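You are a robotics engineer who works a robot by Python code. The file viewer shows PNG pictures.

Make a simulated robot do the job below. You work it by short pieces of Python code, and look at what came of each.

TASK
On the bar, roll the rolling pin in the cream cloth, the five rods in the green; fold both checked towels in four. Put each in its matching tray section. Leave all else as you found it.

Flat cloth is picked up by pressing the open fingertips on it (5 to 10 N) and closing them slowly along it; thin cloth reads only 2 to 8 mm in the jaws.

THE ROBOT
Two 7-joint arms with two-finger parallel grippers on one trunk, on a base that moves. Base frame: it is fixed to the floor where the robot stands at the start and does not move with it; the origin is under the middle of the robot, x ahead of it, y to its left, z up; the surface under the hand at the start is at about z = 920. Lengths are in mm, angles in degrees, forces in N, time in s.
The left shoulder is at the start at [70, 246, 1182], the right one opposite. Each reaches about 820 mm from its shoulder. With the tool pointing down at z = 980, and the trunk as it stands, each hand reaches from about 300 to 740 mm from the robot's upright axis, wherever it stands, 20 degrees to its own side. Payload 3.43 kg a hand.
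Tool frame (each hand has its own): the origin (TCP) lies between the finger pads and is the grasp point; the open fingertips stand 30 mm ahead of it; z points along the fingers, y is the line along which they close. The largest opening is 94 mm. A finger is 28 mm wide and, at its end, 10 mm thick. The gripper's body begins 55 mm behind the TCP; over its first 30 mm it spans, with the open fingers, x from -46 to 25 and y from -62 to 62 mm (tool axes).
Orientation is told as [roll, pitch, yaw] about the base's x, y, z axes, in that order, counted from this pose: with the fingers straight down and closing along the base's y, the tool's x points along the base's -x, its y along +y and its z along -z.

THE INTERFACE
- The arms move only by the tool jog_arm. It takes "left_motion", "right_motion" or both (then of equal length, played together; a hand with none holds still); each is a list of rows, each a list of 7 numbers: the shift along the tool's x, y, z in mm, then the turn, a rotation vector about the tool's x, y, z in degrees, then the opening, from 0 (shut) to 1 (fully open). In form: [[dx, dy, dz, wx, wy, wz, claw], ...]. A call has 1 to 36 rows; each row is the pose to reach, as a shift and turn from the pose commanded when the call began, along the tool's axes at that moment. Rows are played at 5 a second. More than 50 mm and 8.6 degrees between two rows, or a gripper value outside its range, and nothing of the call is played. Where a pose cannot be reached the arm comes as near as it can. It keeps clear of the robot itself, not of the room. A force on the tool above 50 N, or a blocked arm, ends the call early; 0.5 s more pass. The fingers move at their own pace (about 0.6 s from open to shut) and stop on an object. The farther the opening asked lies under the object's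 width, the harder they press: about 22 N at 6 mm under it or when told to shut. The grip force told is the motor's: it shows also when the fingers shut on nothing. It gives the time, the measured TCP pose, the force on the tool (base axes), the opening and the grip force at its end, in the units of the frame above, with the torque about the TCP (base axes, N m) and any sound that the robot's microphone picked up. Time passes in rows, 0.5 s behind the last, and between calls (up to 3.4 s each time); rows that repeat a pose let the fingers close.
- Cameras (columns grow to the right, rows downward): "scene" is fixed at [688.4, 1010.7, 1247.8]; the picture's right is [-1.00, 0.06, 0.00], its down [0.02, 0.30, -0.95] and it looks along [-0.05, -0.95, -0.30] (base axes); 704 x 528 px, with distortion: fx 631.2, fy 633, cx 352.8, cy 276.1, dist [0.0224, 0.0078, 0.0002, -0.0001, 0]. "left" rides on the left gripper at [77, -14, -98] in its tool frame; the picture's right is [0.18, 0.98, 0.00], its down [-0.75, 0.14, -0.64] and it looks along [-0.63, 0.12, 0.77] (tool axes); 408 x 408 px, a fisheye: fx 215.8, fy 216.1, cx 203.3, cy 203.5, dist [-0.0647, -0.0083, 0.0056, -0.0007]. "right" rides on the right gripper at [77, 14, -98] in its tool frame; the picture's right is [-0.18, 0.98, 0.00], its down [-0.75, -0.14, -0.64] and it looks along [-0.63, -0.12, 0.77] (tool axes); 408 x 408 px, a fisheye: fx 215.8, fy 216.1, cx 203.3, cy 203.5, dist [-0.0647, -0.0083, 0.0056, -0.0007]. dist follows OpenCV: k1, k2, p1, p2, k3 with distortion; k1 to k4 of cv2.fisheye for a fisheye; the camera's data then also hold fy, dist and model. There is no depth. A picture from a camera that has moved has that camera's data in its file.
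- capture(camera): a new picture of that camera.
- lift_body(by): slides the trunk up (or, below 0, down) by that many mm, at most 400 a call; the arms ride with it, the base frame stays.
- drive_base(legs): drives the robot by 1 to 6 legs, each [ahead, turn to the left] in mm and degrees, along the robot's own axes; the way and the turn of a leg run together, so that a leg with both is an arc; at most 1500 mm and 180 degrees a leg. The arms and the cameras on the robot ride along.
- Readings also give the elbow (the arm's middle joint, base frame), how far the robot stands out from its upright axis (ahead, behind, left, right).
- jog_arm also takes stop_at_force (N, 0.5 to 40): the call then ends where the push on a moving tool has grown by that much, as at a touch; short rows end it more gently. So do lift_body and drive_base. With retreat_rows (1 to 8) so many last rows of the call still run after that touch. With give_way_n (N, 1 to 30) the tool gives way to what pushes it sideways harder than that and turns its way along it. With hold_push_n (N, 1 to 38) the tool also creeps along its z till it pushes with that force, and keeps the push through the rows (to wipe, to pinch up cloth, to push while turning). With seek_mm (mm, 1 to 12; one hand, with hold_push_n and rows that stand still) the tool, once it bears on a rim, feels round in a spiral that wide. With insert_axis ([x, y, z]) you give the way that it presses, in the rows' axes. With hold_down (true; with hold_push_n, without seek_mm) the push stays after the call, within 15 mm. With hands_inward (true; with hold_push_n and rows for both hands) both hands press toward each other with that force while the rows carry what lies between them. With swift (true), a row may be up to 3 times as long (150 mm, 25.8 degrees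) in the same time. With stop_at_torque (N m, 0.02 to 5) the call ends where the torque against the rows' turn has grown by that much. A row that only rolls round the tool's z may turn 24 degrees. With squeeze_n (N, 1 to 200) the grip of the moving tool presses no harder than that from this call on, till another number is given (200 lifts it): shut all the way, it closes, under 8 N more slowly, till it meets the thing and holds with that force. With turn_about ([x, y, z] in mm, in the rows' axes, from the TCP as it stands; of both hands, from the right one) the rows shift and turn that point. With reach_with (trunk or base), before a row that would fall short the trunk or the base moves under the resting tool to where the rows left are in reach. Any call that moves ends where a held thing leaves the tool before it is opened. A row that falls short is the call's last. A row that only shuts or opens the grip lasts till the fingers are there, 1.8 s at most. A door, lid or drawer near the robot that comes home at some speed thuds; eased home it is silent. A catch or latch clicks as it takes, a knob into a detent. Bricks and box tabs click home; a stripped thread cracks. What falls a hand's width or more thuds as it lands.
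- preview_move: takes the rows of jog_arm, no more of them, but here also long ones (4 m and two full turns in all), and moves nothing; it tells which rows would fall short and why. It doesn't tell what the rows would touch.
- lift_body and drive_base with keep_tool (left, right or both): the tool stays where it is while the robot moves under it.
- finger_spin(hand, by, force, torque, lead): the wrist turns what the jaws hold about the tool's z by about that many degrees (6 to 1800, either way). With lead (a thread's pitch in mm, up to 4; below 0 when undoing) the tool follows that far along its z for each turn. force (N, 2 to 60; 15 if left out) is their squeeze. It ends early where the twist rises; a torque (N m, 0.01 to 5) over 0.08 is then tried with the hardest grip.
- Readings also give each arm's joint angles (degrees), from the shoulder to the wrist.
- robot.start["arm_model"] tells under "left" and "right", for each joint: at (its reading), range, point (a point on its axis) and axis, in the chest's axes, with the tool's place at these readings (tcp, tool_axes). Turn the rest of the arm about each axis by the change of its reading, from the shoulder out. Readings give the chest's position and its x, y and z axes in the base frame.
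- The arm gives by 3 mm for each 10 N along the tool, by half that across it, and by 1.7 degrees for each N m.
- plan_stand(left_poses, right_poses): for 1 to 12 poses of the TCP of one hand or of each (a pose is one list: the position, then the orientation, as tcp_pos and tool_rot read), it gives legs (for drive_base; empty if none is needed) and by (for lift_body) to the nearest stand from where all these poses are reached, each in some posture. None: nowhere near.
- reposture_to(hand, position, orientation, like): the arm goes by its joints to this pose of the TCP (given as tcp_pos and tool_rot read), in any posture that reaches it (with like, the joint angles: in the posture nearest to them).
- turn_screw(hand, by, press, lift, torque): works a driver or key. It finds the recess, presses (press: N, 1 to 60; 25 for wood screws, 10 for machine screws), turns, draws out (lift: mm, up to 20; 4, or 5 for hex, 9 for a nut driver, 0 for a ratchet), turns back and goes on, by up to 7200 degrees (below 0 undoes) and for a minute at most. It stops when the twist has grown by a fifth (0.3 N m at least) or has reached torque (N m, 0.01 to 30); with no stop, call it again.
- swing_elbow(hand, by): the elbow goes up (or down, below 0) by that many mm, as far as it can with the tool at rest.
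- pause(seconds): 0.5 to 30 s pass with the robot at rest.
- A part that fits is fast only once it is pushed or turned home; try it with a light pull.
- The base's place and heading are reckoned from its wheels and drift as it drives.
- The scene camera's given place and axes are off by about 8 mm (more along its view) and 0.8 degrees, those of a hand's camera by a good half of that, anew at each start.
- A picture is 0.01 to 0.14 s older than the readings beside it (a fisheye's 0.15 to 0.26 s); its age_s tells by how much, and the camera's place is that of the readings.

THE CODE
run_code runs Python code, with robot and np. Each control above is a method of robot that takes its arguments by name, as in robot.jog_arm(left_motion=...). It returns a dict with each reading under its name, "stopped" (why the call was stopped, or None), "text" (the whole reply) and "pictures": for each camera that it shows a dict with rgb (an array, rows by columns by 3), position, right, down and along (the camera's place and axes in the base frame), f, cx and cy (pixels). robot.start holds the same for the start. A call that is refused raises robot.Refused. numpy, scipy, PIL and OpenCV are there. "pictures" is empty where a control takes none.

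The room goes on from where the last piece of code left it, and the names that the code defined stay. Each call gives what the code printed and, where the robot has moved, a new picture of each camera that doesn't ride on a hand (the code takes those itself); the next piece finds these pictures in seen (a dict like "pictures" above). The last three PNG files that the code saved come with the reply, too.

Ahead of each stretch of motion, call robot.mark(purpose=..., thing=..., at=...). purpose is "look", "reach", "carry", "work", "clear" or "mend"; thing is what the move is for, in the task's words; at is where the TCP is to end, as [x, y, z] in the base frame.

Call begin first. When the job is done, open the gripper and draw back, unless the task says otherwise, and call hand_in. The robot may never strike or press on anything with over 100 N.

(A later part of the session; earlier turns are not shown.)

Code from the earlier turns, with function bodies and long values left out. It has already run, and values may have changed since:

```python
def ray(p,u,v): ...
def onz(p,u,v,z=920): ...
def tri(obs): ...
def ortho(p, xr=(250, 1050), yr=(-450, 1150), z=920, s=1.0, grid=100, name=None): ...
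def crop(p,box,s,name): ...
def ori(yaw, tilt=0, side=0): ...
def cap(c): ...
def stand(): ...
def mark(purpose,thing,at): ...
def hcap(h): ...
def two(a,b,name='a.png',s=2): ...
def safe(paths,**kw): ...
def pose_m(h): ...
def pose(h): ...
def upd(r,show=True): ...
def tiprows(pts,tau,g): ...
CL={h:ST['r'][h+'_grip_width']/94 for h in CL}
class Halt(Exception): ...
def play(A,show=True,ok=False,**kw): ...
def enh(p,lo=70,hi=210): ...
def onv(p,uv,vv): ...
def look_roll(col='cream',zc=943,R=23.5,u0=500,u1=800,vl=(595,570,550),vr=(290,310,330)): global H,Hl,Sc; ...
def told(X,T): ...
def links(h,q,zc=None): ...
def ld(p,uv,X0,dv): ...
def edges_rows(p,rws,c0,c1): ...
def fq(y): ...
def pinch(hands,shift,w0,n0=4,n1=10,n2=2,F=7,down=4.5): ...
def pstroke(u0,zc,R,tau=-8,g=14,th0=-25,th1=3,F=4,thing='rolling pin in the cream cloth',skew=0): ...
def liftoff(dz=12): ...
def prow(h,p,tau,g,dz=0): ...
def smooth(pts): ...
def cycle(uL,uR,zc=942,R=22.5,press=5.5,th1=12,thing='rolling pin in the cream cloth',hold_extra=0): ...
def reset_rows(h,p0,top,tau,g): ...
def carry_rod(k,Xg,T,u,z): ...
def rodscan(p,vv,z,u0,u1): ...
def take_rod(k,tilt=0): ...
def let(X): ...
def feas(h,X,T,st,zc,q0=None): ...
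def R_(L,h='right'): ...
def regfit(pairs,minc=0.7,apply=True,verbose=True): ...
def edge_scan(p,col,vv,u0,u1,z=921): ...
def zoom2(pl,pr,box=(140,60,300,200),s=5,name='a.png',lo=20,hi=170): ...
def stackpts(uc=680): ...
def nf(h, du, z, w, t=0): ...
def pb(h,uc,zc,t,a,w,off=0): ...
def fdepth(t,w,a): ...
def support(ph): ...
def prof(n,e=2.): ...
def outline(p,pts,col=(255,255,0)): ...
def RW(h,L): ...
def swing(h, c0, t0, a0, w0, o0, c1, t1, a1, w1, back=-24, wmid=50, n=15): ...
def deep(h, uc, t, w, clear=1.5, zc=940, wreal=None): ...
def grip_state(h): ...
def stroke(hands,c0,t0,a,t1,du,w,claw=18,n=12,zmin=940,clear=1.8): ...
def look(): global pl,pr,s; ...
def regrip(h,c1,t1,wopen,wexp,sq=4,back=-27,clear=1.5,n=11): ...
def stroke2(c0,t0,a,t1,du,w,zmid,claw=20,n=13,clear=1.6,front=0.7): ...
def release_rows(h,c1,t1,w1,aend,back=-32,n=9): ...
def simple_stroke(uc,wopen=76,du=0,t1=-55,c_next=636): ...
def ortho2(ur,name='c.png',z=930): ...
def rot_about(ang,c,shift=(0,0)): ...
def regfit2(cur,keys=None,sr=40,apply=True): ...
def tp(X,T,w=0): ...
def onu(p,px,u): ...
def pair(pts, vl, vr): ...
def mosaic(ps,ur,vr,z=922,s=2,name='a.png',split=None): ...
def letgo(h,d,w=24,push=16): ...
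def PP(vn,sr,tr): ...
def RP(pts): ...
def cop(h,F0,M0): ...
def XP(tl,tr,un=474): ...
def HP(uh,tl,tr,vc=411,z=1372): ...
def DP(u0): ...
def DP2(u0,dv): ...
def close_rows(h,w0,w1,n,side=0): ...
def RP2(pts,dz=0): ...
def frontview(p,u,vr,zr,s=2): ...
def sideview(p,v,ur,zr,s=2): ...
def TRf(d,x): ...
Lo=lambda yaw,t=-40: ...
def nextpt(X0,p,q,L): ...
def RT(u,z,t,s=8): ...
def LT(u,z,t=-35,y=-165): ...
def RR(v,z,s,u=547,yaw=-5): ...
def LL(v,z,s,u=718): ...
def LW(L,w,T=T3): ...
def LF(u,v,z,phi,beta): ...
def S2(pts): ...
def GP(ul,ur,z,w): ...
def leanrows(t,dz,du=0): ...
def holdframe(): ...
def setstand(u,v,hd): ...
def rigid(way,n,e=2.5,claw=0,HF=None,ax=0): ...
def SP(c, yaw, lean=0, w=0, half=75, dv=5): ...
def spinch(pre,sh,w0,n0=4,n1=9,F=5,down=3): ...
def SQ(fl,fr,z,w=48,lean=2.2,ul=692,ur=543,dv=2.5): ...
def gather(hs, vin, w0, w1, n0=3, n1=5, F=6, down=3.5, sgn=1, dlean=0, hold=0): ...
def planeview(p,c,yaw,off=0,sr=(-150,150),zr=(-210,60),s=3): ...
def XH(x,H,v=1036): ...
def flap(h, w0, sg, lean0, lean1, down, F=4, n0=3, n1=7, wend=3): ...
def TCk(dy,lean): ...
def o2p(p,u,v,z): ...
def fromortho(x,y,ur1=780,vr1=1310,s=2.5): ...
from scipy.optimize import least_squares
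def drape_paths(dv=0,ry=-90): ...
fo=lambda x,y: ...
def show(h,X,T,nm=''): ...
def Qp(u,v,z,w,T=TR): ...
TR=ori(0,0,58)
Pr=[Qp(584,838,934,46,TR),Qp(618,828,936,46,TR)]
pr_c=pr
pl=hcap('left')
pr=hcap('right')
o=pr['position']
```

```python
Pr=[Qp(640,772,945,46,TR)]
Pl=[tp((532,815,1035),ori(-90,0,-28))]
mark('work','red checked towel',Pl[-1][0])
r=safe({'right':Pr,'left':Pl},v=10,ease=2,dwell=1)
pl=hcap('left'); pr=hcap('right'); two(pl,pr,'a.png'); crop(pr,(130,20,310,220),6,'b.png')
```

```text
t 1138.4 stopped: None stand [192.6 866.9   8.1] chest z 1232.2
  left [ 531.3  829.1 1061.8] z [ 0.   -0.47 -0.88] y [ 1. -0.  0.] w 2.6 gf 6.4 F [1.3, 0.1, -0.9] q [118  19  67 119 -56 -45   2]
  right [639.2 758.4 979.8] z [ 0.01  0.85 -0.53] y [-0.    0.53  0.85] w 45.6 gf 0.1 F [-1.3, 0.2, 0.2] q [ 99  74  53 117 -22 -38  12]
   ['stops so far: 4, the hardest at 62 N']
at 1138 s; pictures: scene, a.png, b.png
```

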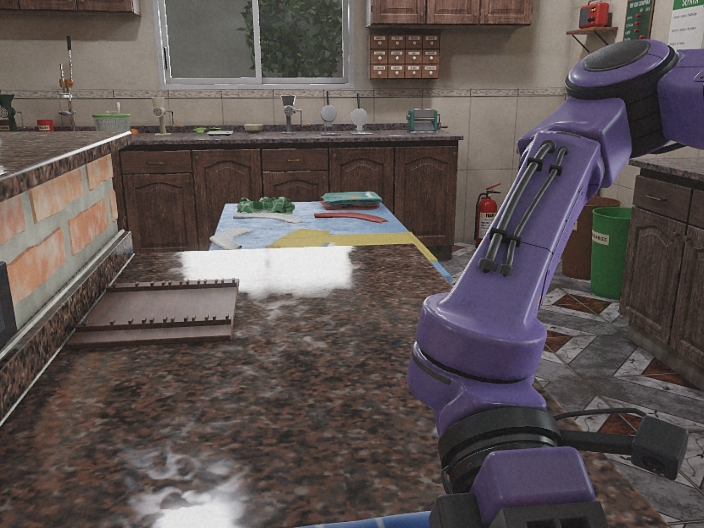

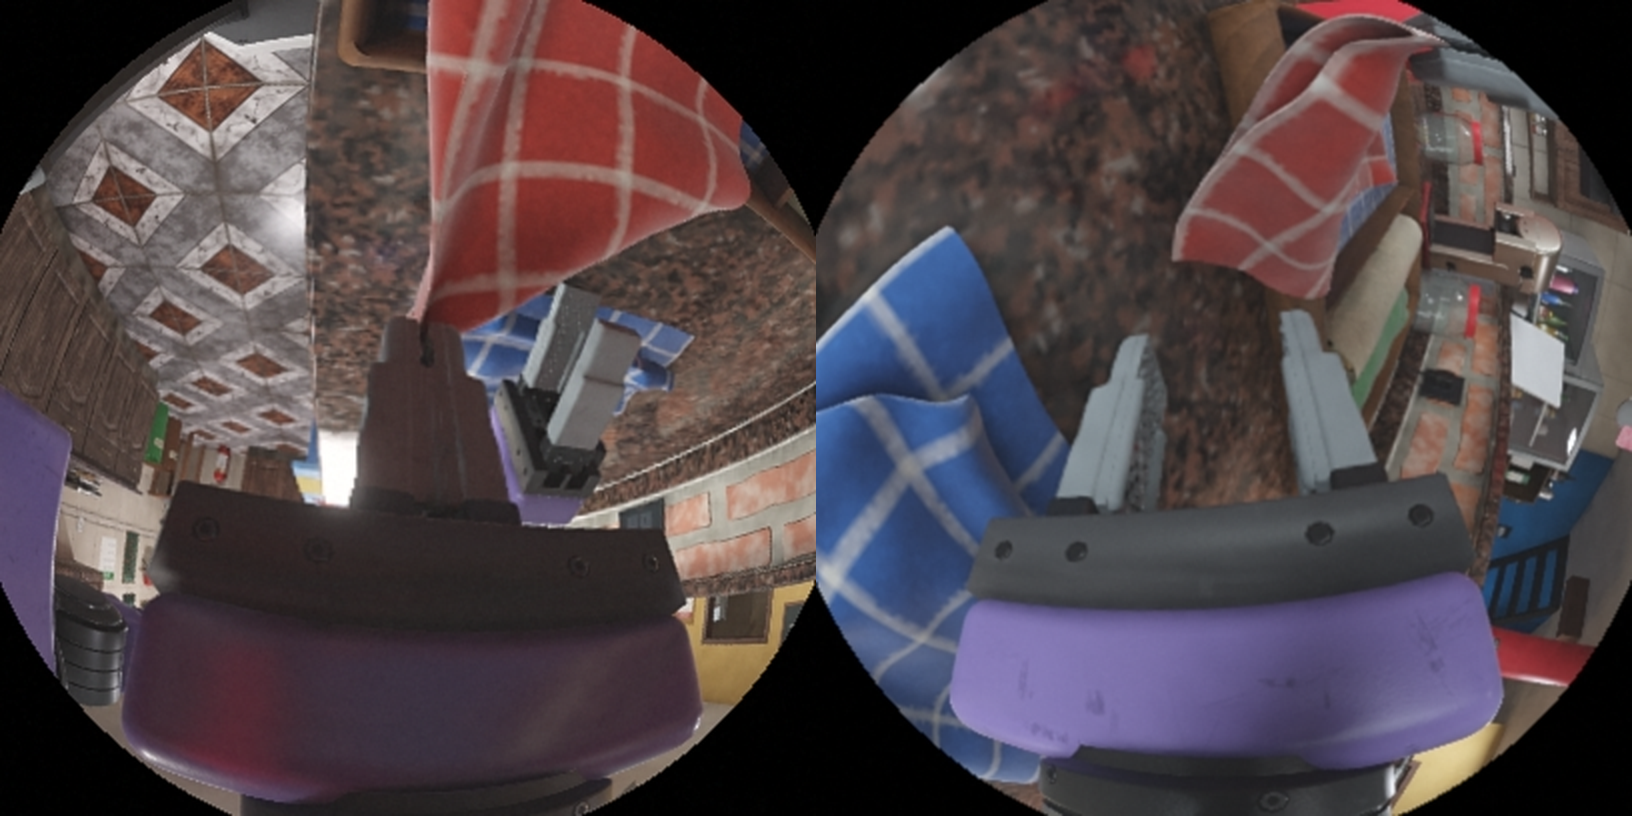

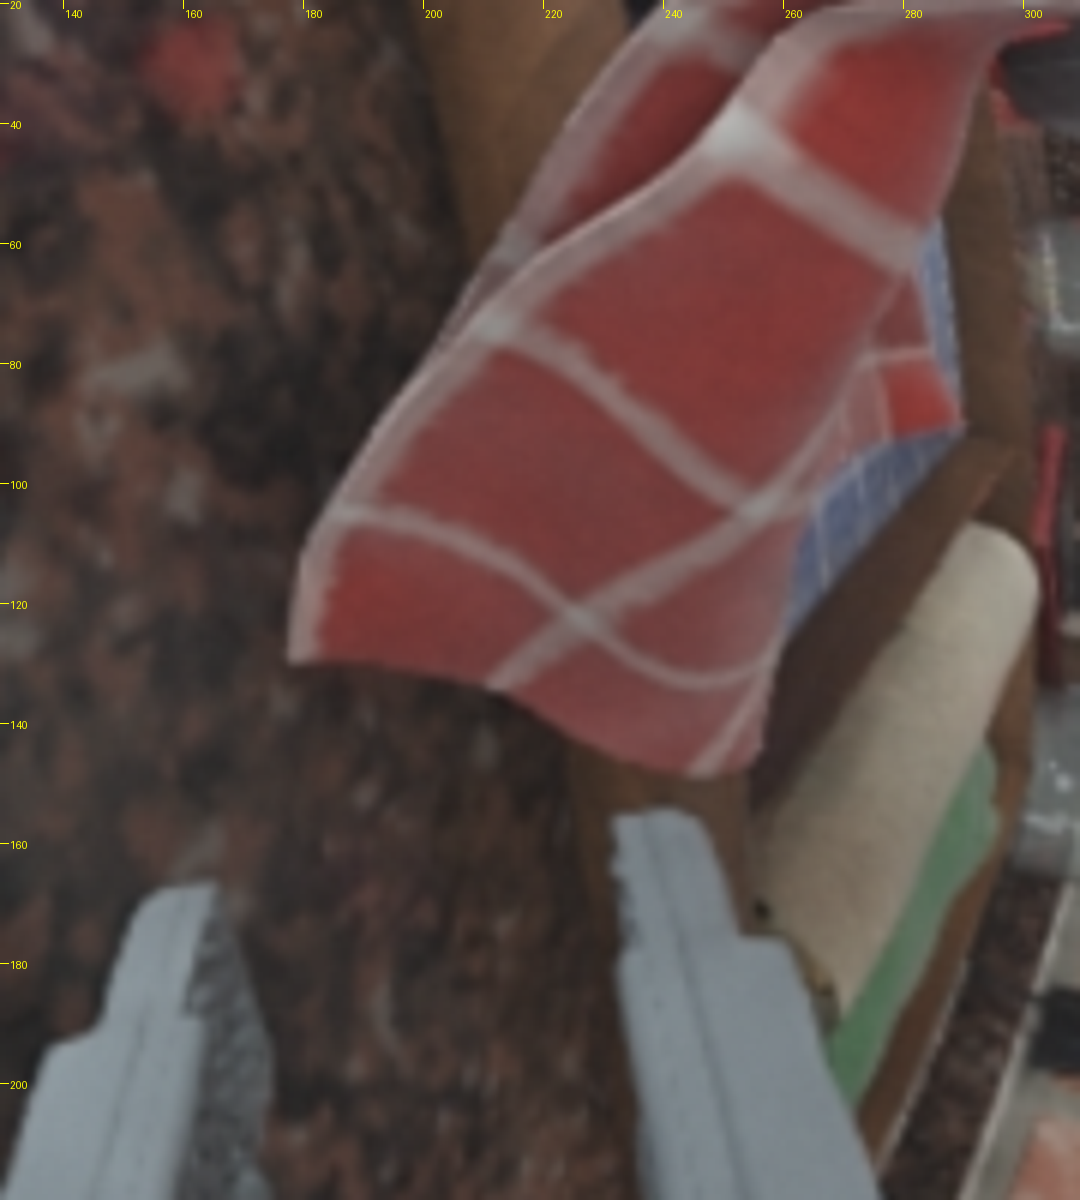

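```python
pl=hcap('left'); pr=hcap('right')
print(tri([(pl,255,143),(pr,281,62)])); print(tri([(pl,355,97),(pr,258,130)]))
Lp={'h5':(252,43),'a5':(281,62),'h6':(213,74),'a6':(254,104),'h7':(186,106),'a7':(226,123),'he':(180,129),'ae':(212,134),'b7':(258,130),'be':(247,148)}
ed=[('h5','a5',44),('h6','a6',44),('h7','a7',44),('he','ae',44),('a7','b7',44),('ae','be',44),('h5','h6',43),('h6','h7',43),('h7','he',33),('a5','a6',43),('a6','a7',43),('a7','ae',33),('b7','be',33),('h5','a6',61),('h6','a7',61),('h7','a6',61),('h7','ae',55),('he','a7',55)]
an={'a5':tri([(pl,255,143),(pr,281,62)])[0],'b7':tri([(pl,355,97),(pr,258,130)])[0]}
ks=list(Lp); o=pr['position']; Dd={k:ray(pr,*Lp[k]) for k in ks}
for seed in range(4):
    rs=np.random.RandomState(seed)
    t0=np.array([(({'h':815,'a':850,'b':888}[k[0]])+rs.randn()*8*seed-o[1])/Dd[k][1] for k in ks])
    def f(t):
        Pp={k:o+t[i]*Dd[k] for i,k in enumerate(ks)}
        return [np.linalg.norm(Pp[a]-Pp[b])-L+0.5 for a,b,L in ed]+[0.7*((Pp[k]-an[k])@Dd[k]) for k in an]
    s=least_squares(f,t0); print(round(s.cost,1),{k:tuple(np.round(o+s.x[i]*Dd[k]).astype(int).tolist()) for i,k in enumerate(ks)})
```

```text
(array([ 563.79,  833.49, 1012.03]), [array([0.7, 0.4]), array([-0.4, -0.7])])
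(array([644.5 , 887.33, 968.92]), [array([0., 0.]), array([-0., -0.])])
110.9 {'h5': (550, 803, 1003), 'a5': (565, 840, 1011), 'h6': (571, 818, 965), 'a6': (600, 837, 986), 'h7': (599, 825, 929), 'a7': (624, 849, 952), 'he': (625, 832, 909), 'ae': (643, 861, 926), 'b7': (643, 884, 970), 'be': (669, 887, 954)}
110.9 {'h5': (550, 803, 1003), 'a5': (565, 840, 1011), 'h6': (571, 818, 965), 'a6': (600, 837, 986), 'h7': (599, 825, 929), 'a7': (624, 849, 952), 'he': (625, 832, 909), 'ae': (643, 861, 926), 'b7': (643, 884, 970), 'be': (669, 887, 954)}
110.9 {'h5': (550, 803, 1003), 'a5': (565, 840, 1011), 'h6': (571, 818, 965), 'a6': (600, 837, 986), 'h7': (599, 825, 929), 'a7': (624, 849, 952), 'he': (625, 832, 909), 'ae': (643, 861, 926), 'b7': (643, 884, 970), 'be': (669, 887, 954)}
81.3 {'h5': (547, 862, 983), 'a5': (564, 835, 1012), 'h6': (573, 834, 956), 'a6': (602, 842, 984), 'h7': (601, 833, 923), 'a7': (626, 855, 948), 'he': (628, 838, 904), 'ae': (646, 867, 922), 'b7': (645, 887, 969), 'be': (671, 890, 952)}
at 1138 s; pictures: none, as the robot has not moved
```

```python
TR2=ori(-55,0,64)
Pr=[tp((622,750,1000),TR2,50)]
Pl=[tp((532,812,1092),ori(-90,0,-28))]
mark('work','red checked towel',Pl[-1][0])
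r=safe({'right':Pr,'left':Pl},v=10,w=6,ease=2,dwell=1)
pl=hcap('left'); pr=hcap('right'); two(pl,pr,'a.png'); crop(pr,(110,0,310,220),5,'b.png')
```

```text
t 1141.2 stopped: None stand [192.6 866.9   8.1] chest z 1231.6
  left [ 532.2  826.4 1118.1] z [ 0.   -0.47 -0.88] y [ 1. -0.  0.] w 2.6 gf 6.7 F [1.0, -0.7, -1.2] q [122  21  73 118 -46 -53   2]
  right [ 621.8  723.4 1013.6] z [-0.    0.9  -0.44] y [0.82 0.25 0.52] w 48.4 gf 0.1 F [-0.7, 0.6, 0.3] q [111  85  45 120 -14 -48  63]
   ['stops so far: 4, the hardest at 62 N']
at 1141 s; pictures: scene, a.png, b.png
```

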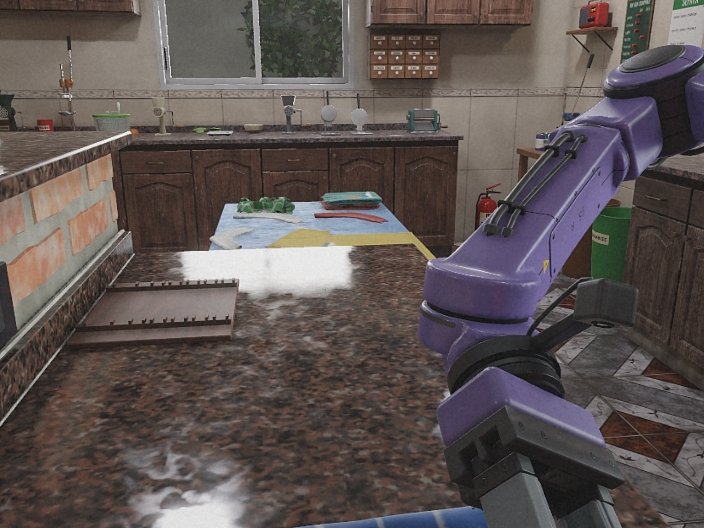

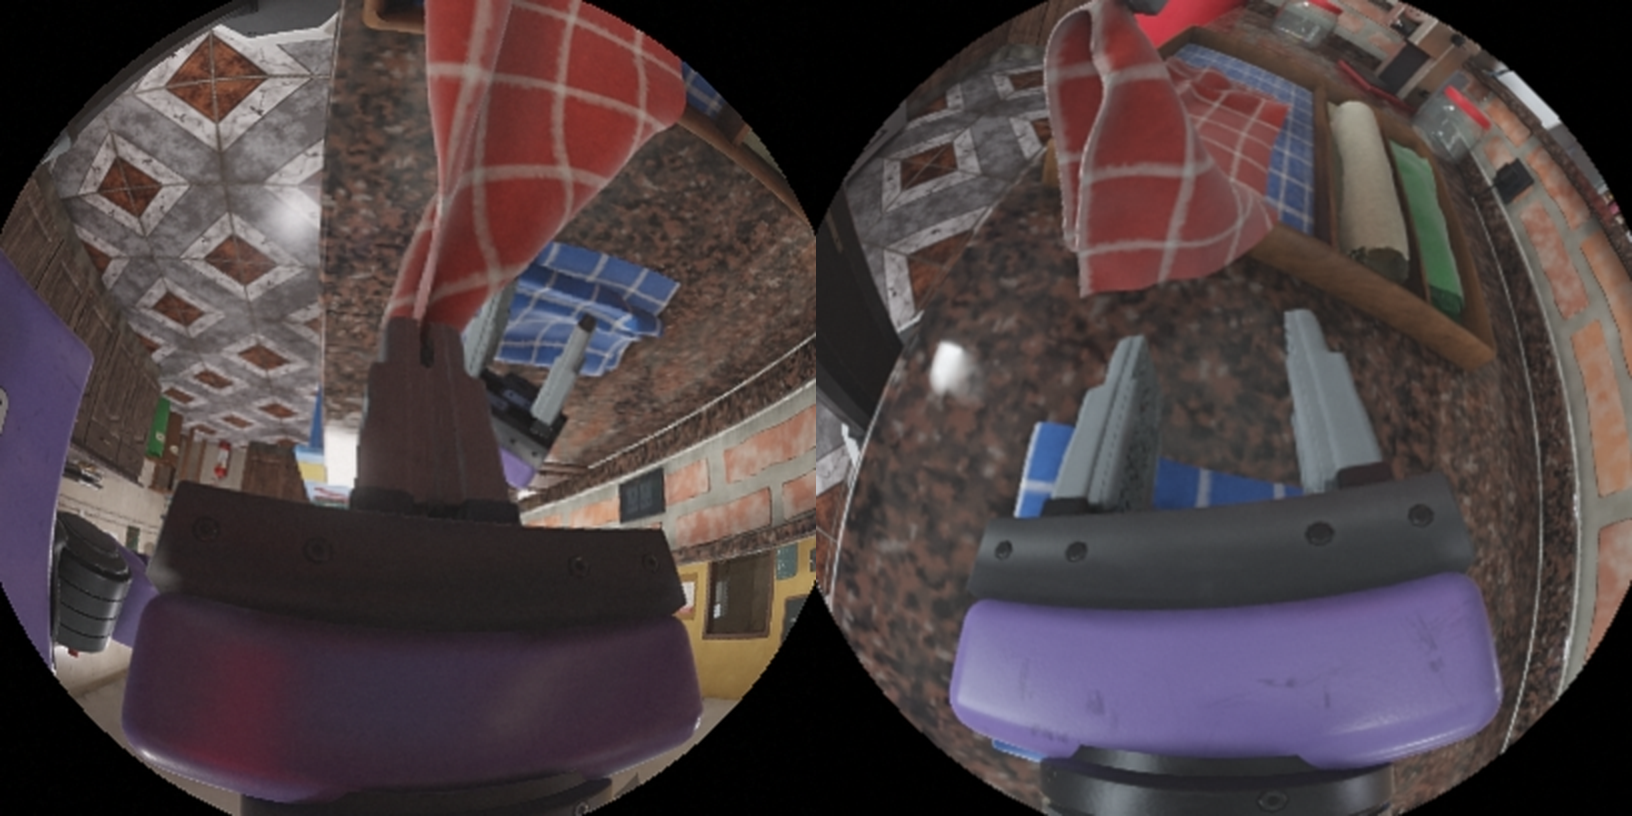

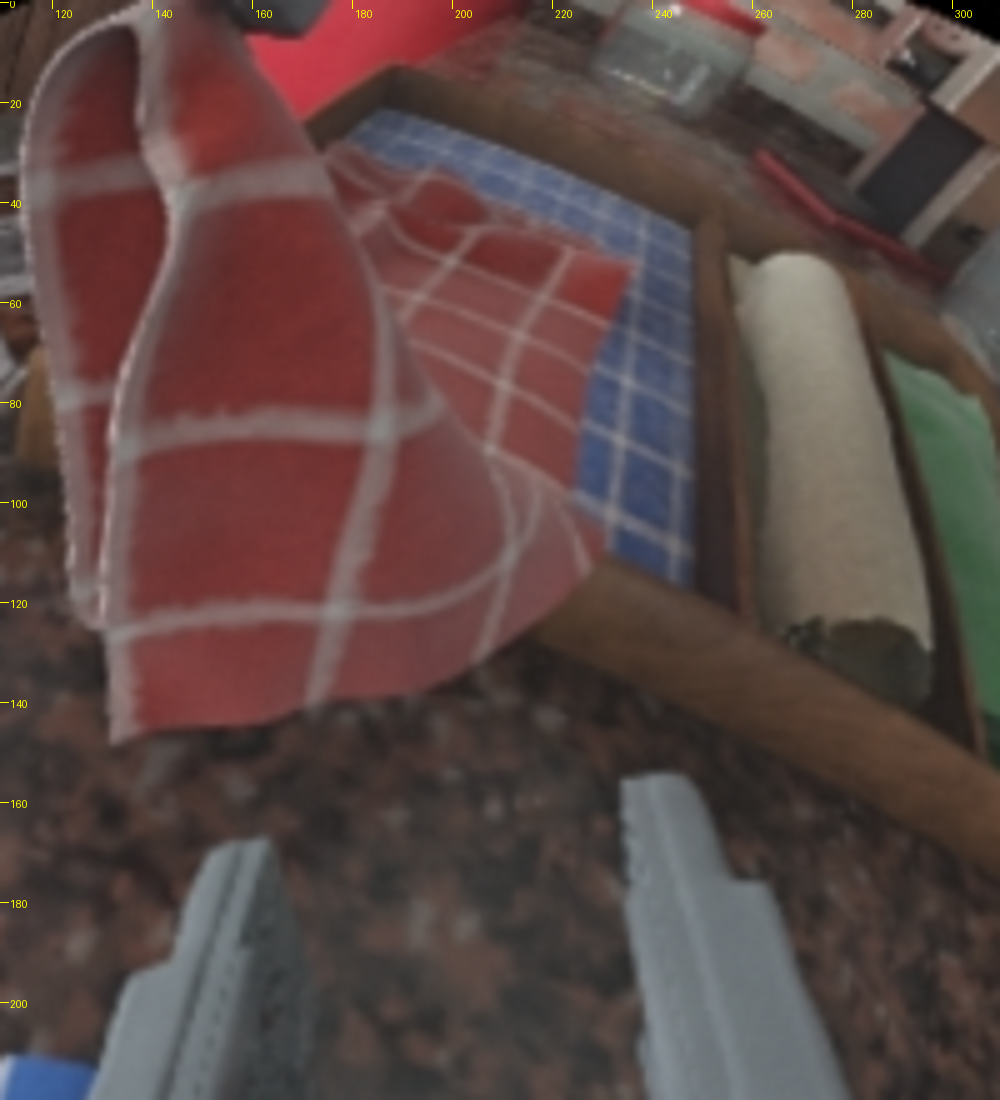

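```python
TR2=ori(-85,0,64)
Pr=[tp((630,748,1000),TR2,46)]
Pl=[tp((622,812,1094),ori(-90,0,-28))]
mark('work','red checked towel',Pl[-1][0])
r=safe({'right':Pr,'left':Pl},v=12,w=6,ease=2,dwell=2)
pl=hcap('left'); pr=hcap('right'); two(pl,pr,'a.png'); crop(pr,(110,0,310,220),5,'b.png')
```

```text
t 1143.8 stopped: None stand [192.6 866.9   8.1] chest z 1231.7
  left [ 621.9  826.3 1120.6] z [ 0.   -0.47 -0.88] y [ 1. -0.  0.] w 2.6 gf 6.7 F [1.5, -0.4, -0.4] q [114  17  74  99 -39 -62  -9]
  right [ 630.3  721.1 1012.6] z [-0.    0.9  -0.44] y [1.   0.04 0.08] w 45.6 gf 0.0 F [-1.5, 0.5, 0.6] q [114  83  42 118 -11 -49  92]
   ['stops so far: 4, the hardest at 62 N']
at 1144 s; pictures: scene, a.png, b.png
```

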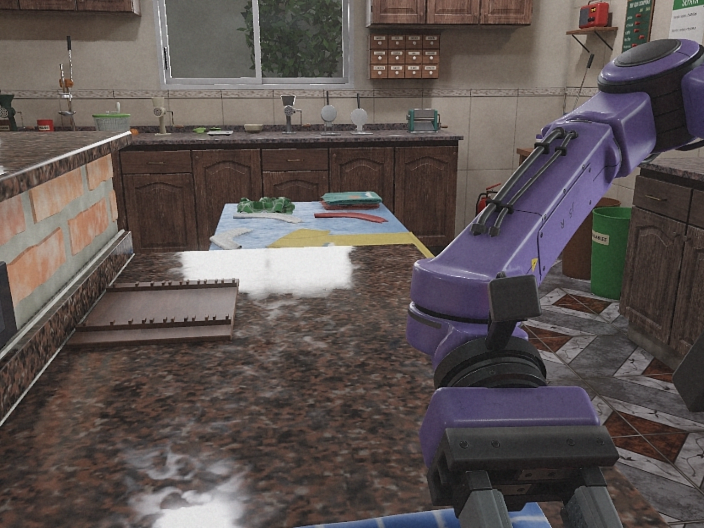

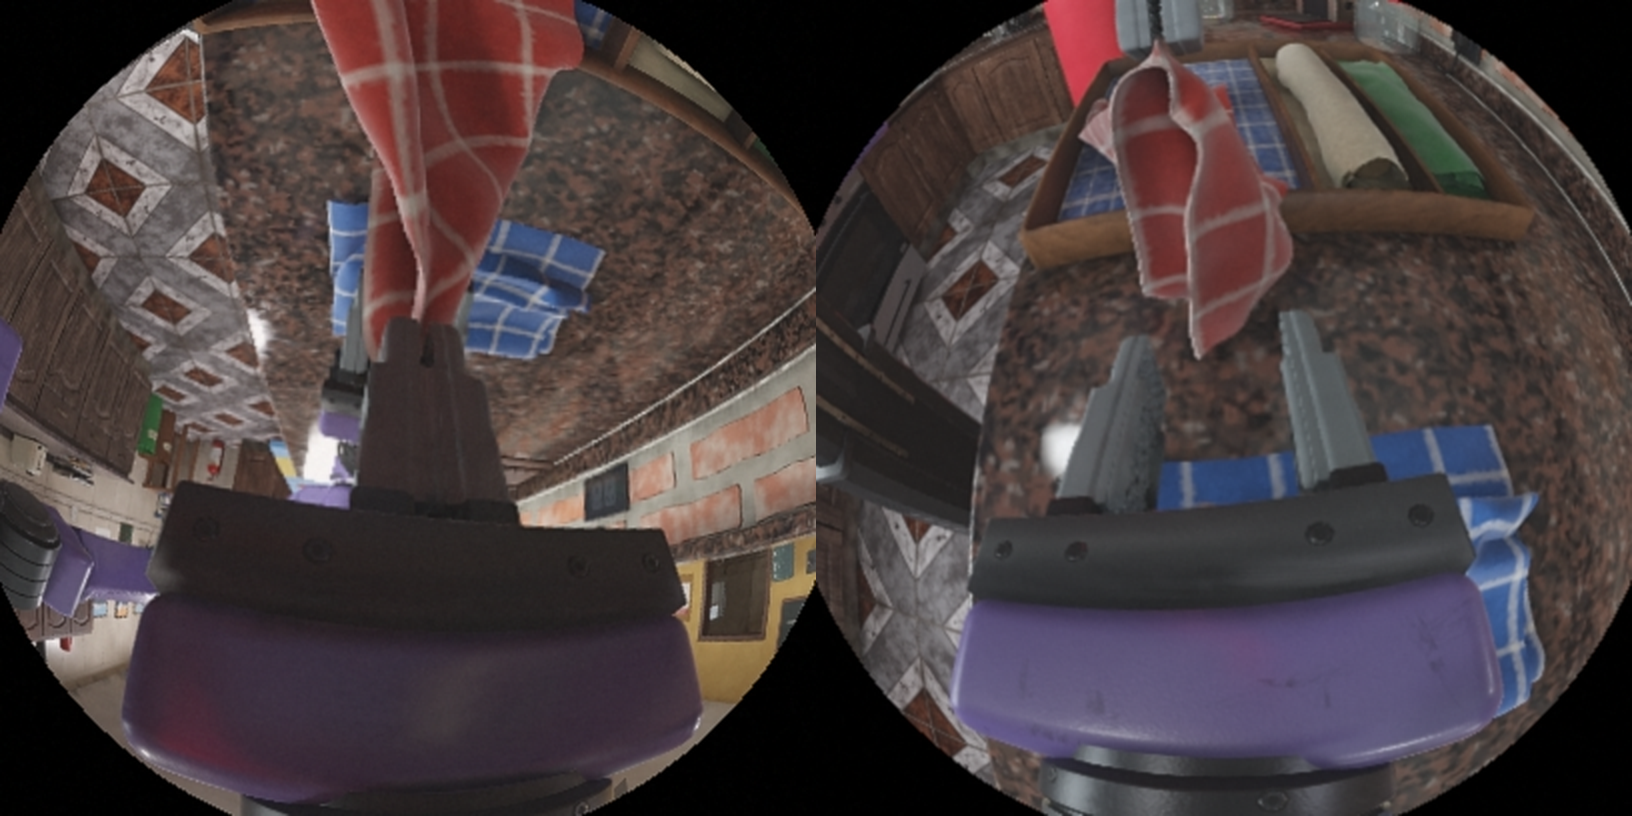

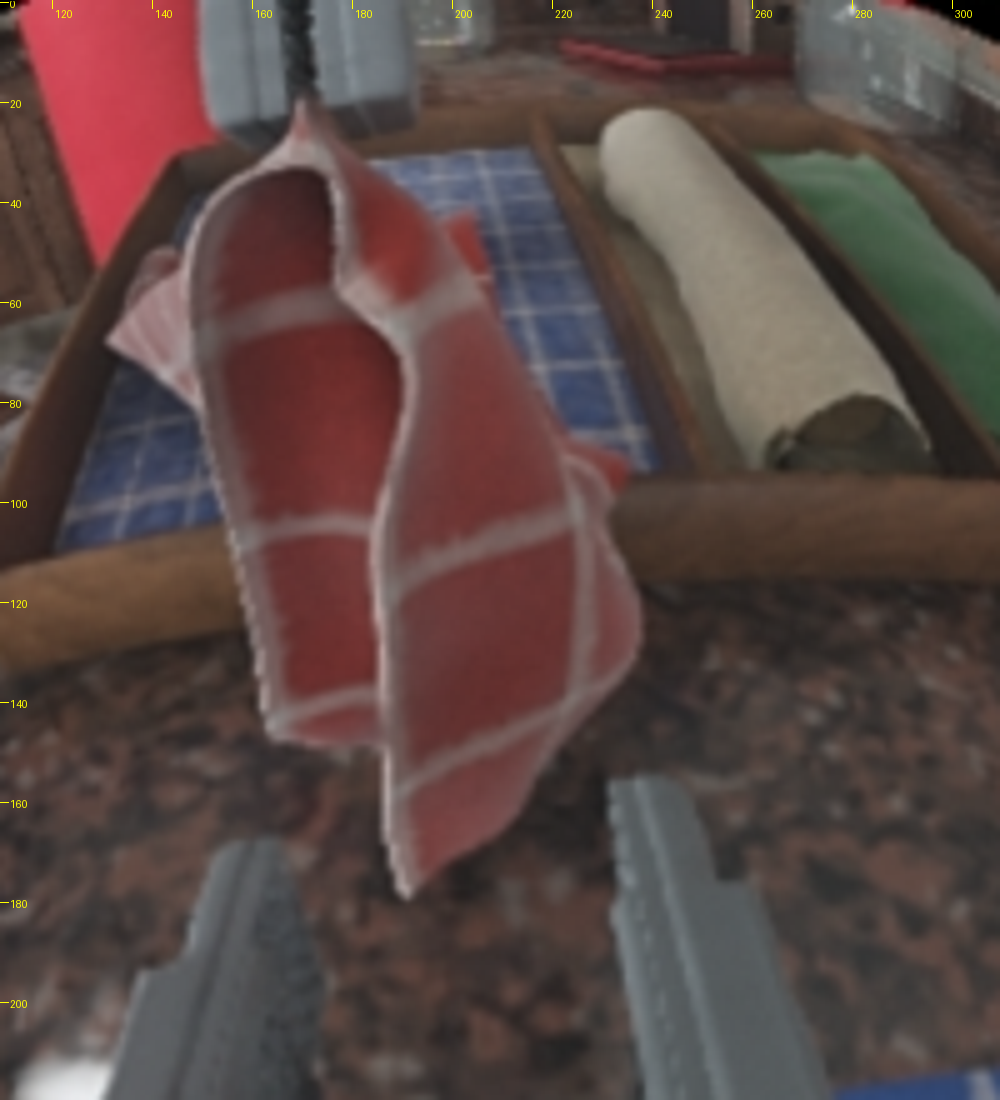

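```python
pl=hcap('left'); pr=hcap('right'); prA=pr
o=pr['position']; print(o)
pts={'h5':(190,65),'h6':(188,118),'h7':(189,157),'he':(191,178),'g3':(151,68),'g2':(159,108),'g1':(164,144),'a6':(225,102),'a7':(225,140),'tip':(170,28)}
for k,px in pts.items():
    d=ray(pr,*px); print(k,[np.round(o+(vv-o[1])/d[1]*d).astype(int).tolist() for vv in (785,795,805,815,830)])
sc=cap('scene'); crop(pl,(160,40,300,190),7,'a.png')
```

```text
[ 638.24  667.2  1131.41]
h5 [[630, 785, 1069], [630, 795, 1064], [629, 805, 1058], [628, 815, 1053], [627, 830, 1045]]
h6 [[623, 785, 1023], [622, 795, 1013], [621, 805, 1004], [620, 815, 995], [618, 830, 981]]
h7 [[618, 785, 973], [616, 795, 960], [614, 805, 947], [612, 815, 933], [610, 830, 913]]
he [[614, 785, 936], [612, 795, 919], [610, 805, 902], [608, 815, 886], [605, 830, 861]]
g3 [[607, 785, 1071], [604, 795, 1066], [602, 805, 1061], [599, 815, 1056], [595, 830, 1049]]
g2 [[605, 785, 1036], [602, 795, 1028], [599, 805, 1020], [596, 815, 1012], [592, 830, 1000]]
g1 [[599, 785, 996], [596, 795, 984], [593, 805, 973], [589, 815, 961], [584, 830, 944]]
a6 [[651, 785, 1036], [652, 795, 1027], [653, 805, 1019], [654, 815, 1011], [655, 830, 999]]
a7 [[650, 785, 993], [651, 795, 982], [652, 805, 970], [654, 815, 958], [655, 830, 941]]
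tip [[623, 785, 1098], [622, 795, 1095], [620, 805, 1092], [619, 815, 1089], [617, 830, 1085]]
at 1145 s; pictures: a.png
```

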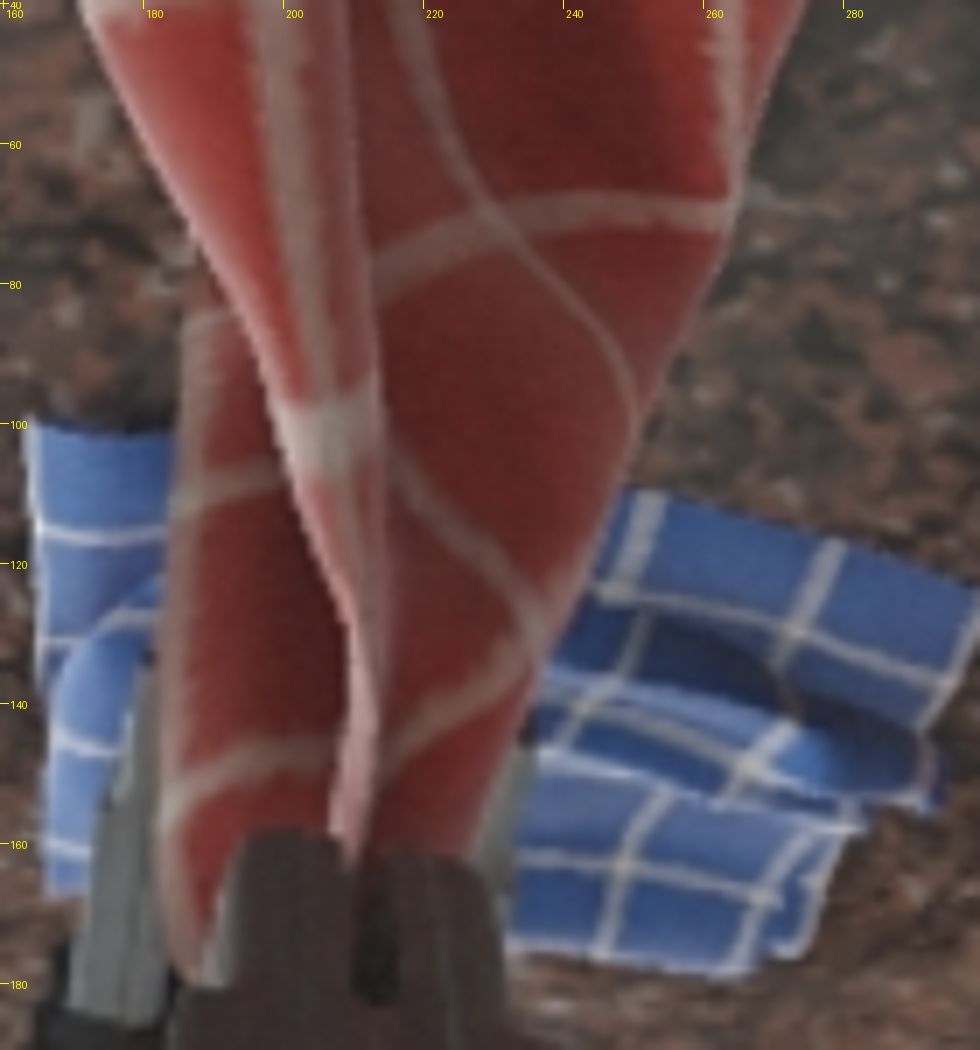

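```python
for k,b in [('g3',(184,154)),('g2',(186,111)),('g1',(187,86))]:
    print(k,tri([(pr,*pts[k]),(pl,*b)]))
print('a5',tri([(pr,203,57),(pl,236,132)]))
for k,px in [('g1',(164,144))]: pass
for z in (960,940,925): print(z, np.round(onz(pl,188,75,z)))
```

```text
g3 (array([ 605.49,  794.94, 1066.22]), [array([ 1.6, -0.2]), array([-1.3,  0.2])])
g2 (array([ 600.57,  802.55, 1022.19]), [array([ 1.3, -0.1]), array([-1.1,  0.1])])
g1 (array([595.58, 799.97, 978.45]), [array([ 1.4, -0.2]), array([-1.2,  0.1])])
a5 (array([ 640.59,  823.14, 1056.16]), [array([ 2.4, -0.7]), array([-2.4, -0.7])])
960 [595. 803. 960.]
940 [594. 790. 940.]
925 [593. 780. 925.]
at 1145 s; pictures: none, as the robot has not moved
```

```python
TR2=ori(-90,0,64)
Pr=[tp((629,768,1000),TR2,86),tp((629,824,984),TR2,86)]
mark('reach','red checked towel',Pr[-1][0])
r=safe({'right':Pr},v=[8,11],w=6,ease=1)
pl=hcap('left'); pr=hcap('right'); two(pl,pr,'a.png'); crop(pr,(90,60,310,280),5,'b.png')
```

```text
t 1146.8 stopped: None stand [192.6 866.9   8.1] chest z 1231.4
  left [ 622.4  826.5 1120.2] z [ 0.   -0.47 -0.88] y [ 1. -0.  0.] w 2.6 gf 6.8 F [1.4, -0.5, -0.3] q [114  17  74  99 -39 -62  -9]
  right [628.7 796.6 997. ] z [ 0.    0.9  -0.43] y [ 1. -0. -0.] w 84.4 gf 0.1 F [-1.1, 0.4, 0.5] q [104  70  48 119  -6 -32  87]
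   ['stops so far: 4, the hardest at 62 N']
at 1147 s; pictures: scene, a.png, b.png
```

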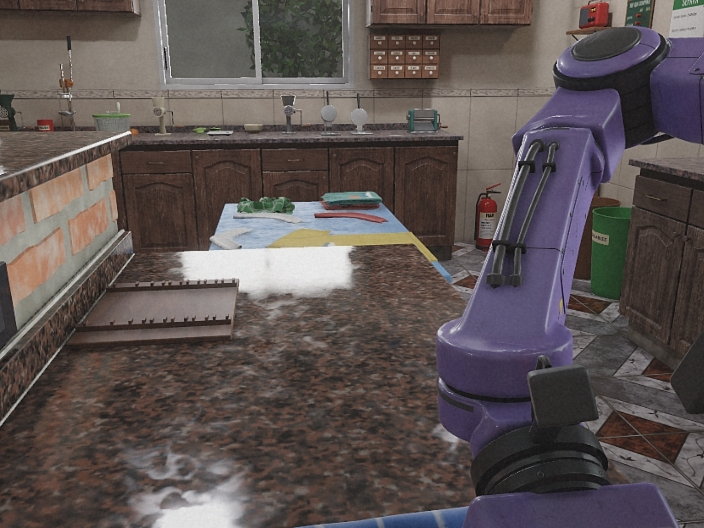

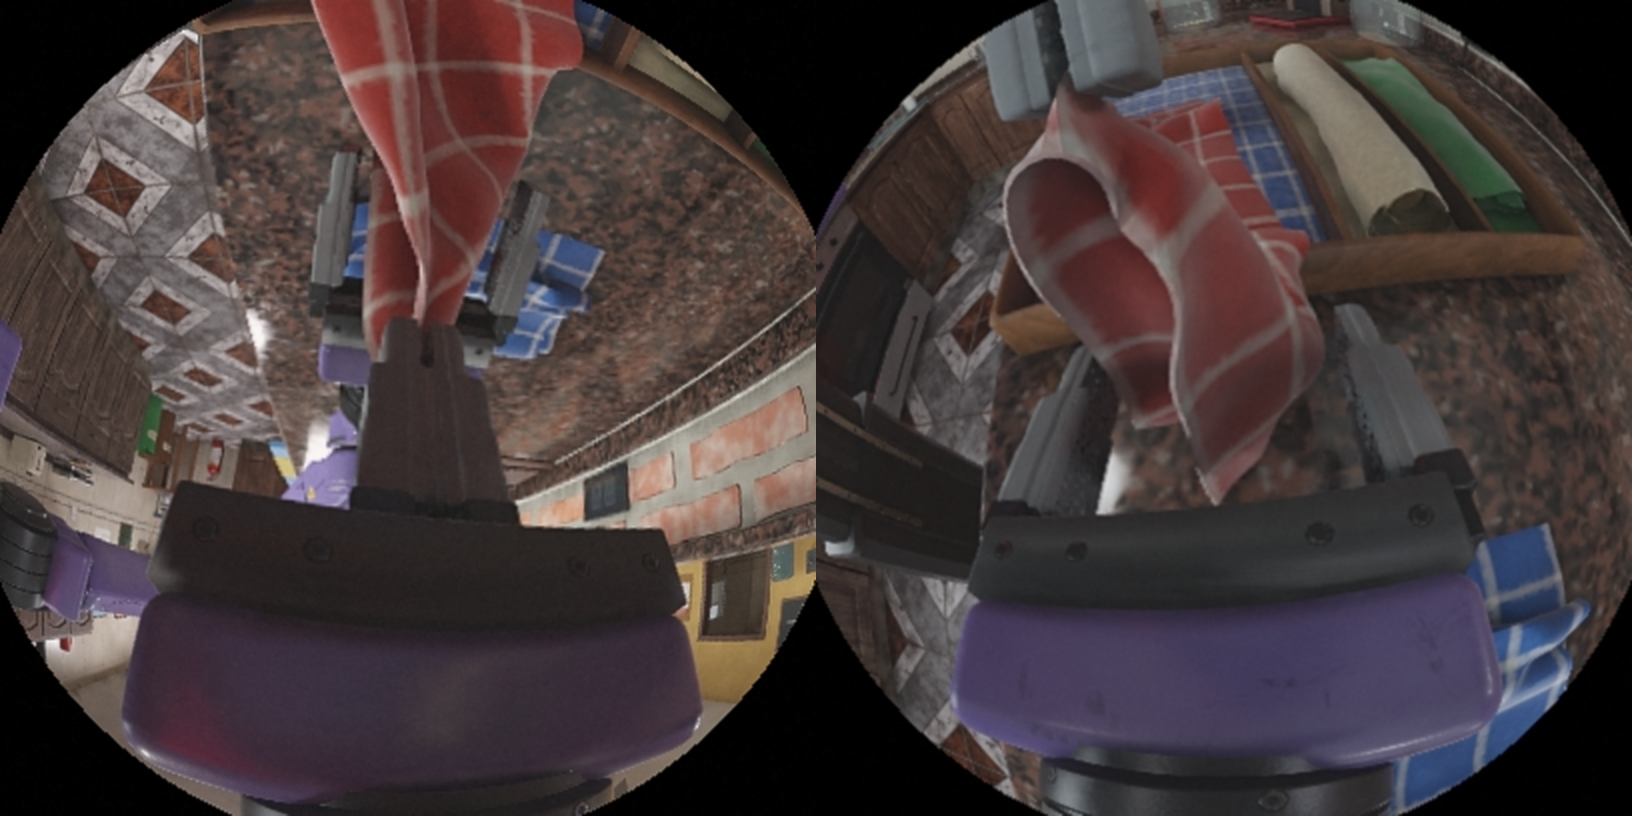

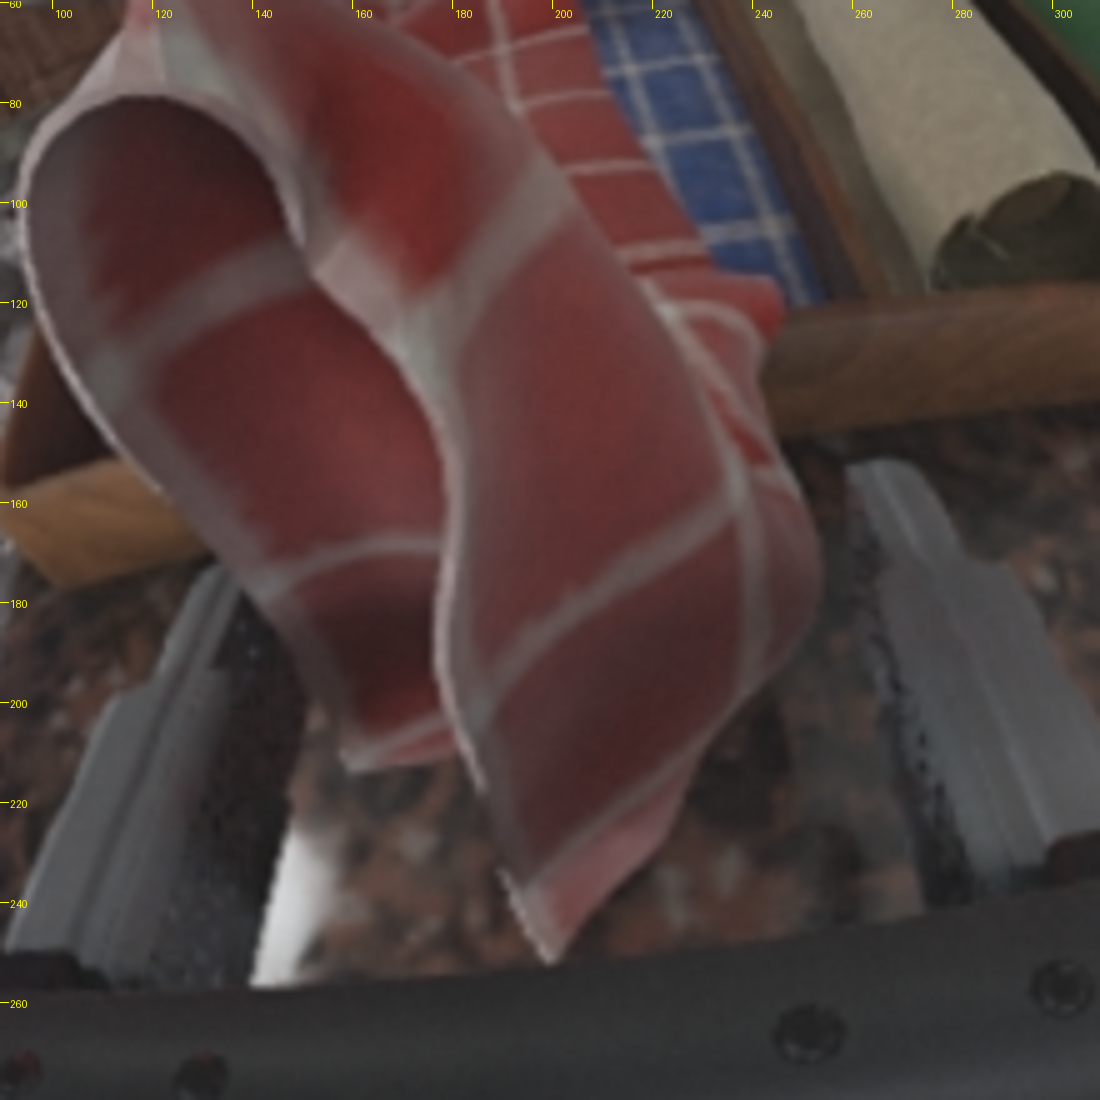

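```python
pl=hcap('left'); pr=hcap('right')
two(pl,pr,'a.png')
print(pose('left'),pose('right'),CL,stand())
```

```text
(array([ 622.39,  826.5 , 1120.2 ]), array([[ 0.  ,  1.  ,  0.  ],
       [ 0.88, -0.  , -0.47],
       [-0.47,  0.  , -0.88]])) (array([628.69, 796.65, 997.  ]), array([[ 0.  ,  1.  ,  0.  ],
       [ 0.43, -0.  ,  0.9 ],
       [ 0.9 , -0.  , -0.43]])) {'left': 0.0, 'right': 0.9148936170212766} (np.float64(192.60514262106108), np.float64(866.9242580185813), np.float64(8.141490428223076))
at 1147 s; pictures: a.png
```

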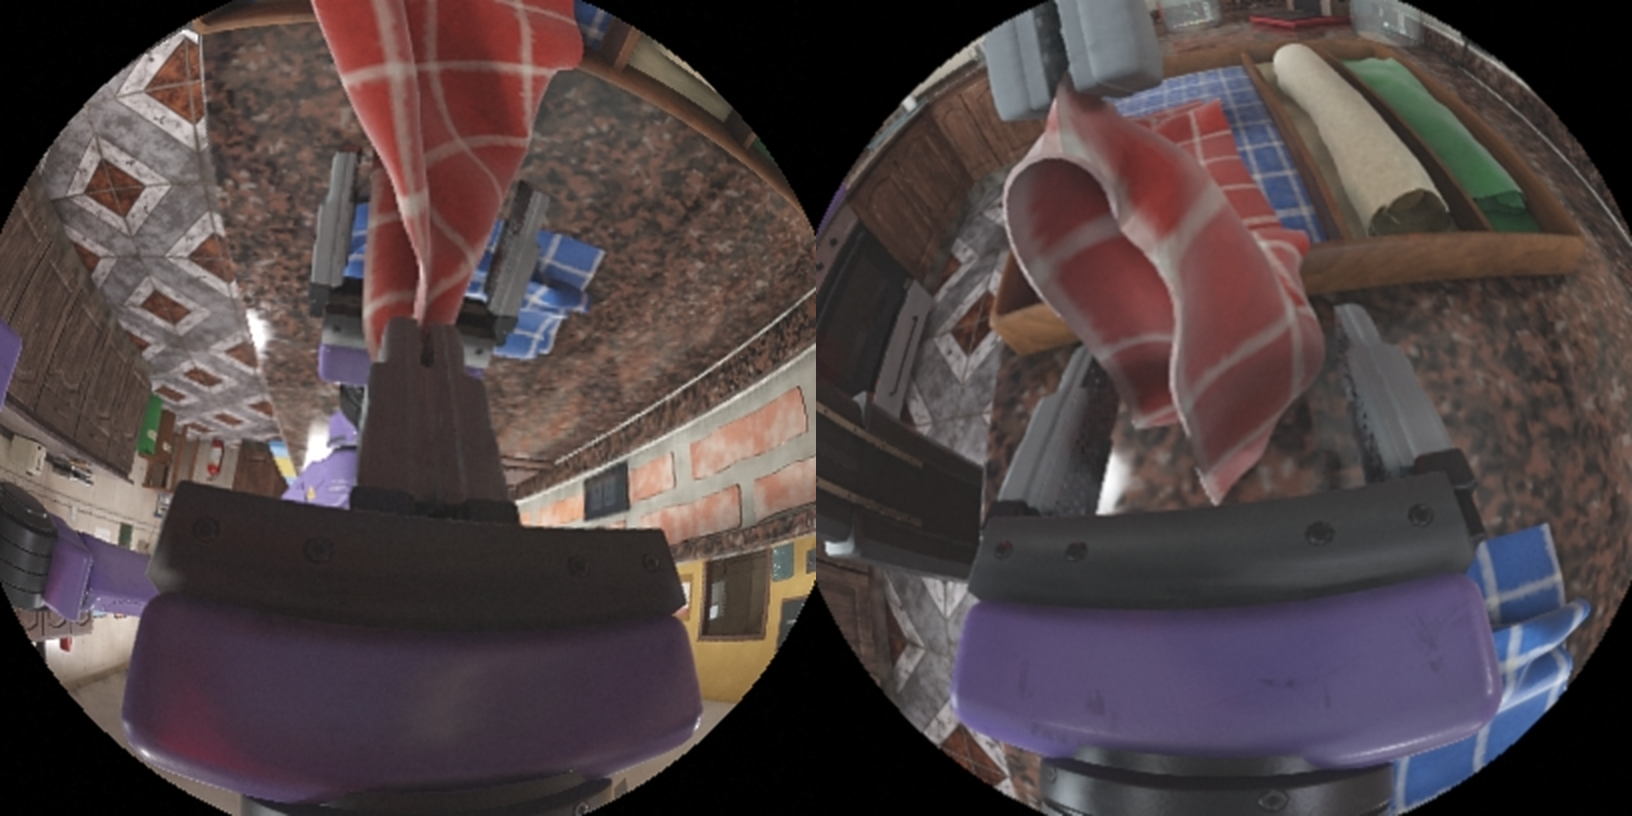

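```python
TR2=ori(-90,0,64)
mark('reach','red checked towel',tp((648,828,985),TR2)[0])
r=safe({'right':[tp((636,827,985),TR2,55),tp((648,828,985),TR2,0)]},v=12,ease=1,dwell=3)
assert r
CL['right']=0
pl=hcap('left'); pr=hcap('right')
two(pl,pr,'a.png')
print(pose('left'),pose('right'))
```

```text
t 1148.3 stopped: None stand [192.6 866.9   8.1] chest z 1231.4
  left [ 622.3  826.3 1120.2] z [ 0.   -0.47 -0.88] y [ 1. -0.  0.] w 2.6 gf 6.5 F [1.3, -0.5, -0.5] q [114  17  74  99 -39 -62  -9]
  right [648.8 801.2 999. ] z [-0.    0.9  -0.44] y [ 1.  0. -0.] w 6.8 gf 10.3 F [-1.7, 0.6, 0.4] q [103  66  49 115  -3 -34  87]
   ['stops so far: 4, the hardest at 62 N']
(array([ 622.28,  826.31, 1120.2 ]), array([[ 0.  ,  1.  ,  0.  ],
       [ 0.88, -0.  , -0.47],
       [-0.47,  0.  , -0.88]])) (array([648.78, 801.17, 999.  ]), array([[-0.  ,  1.  , -0.  ],
       [ 0.44,  0.  ,  0.9 ],
       [ 0.9 , -0.  , -0.44]]))
at 1148 s; pictures: scene, a.png
```

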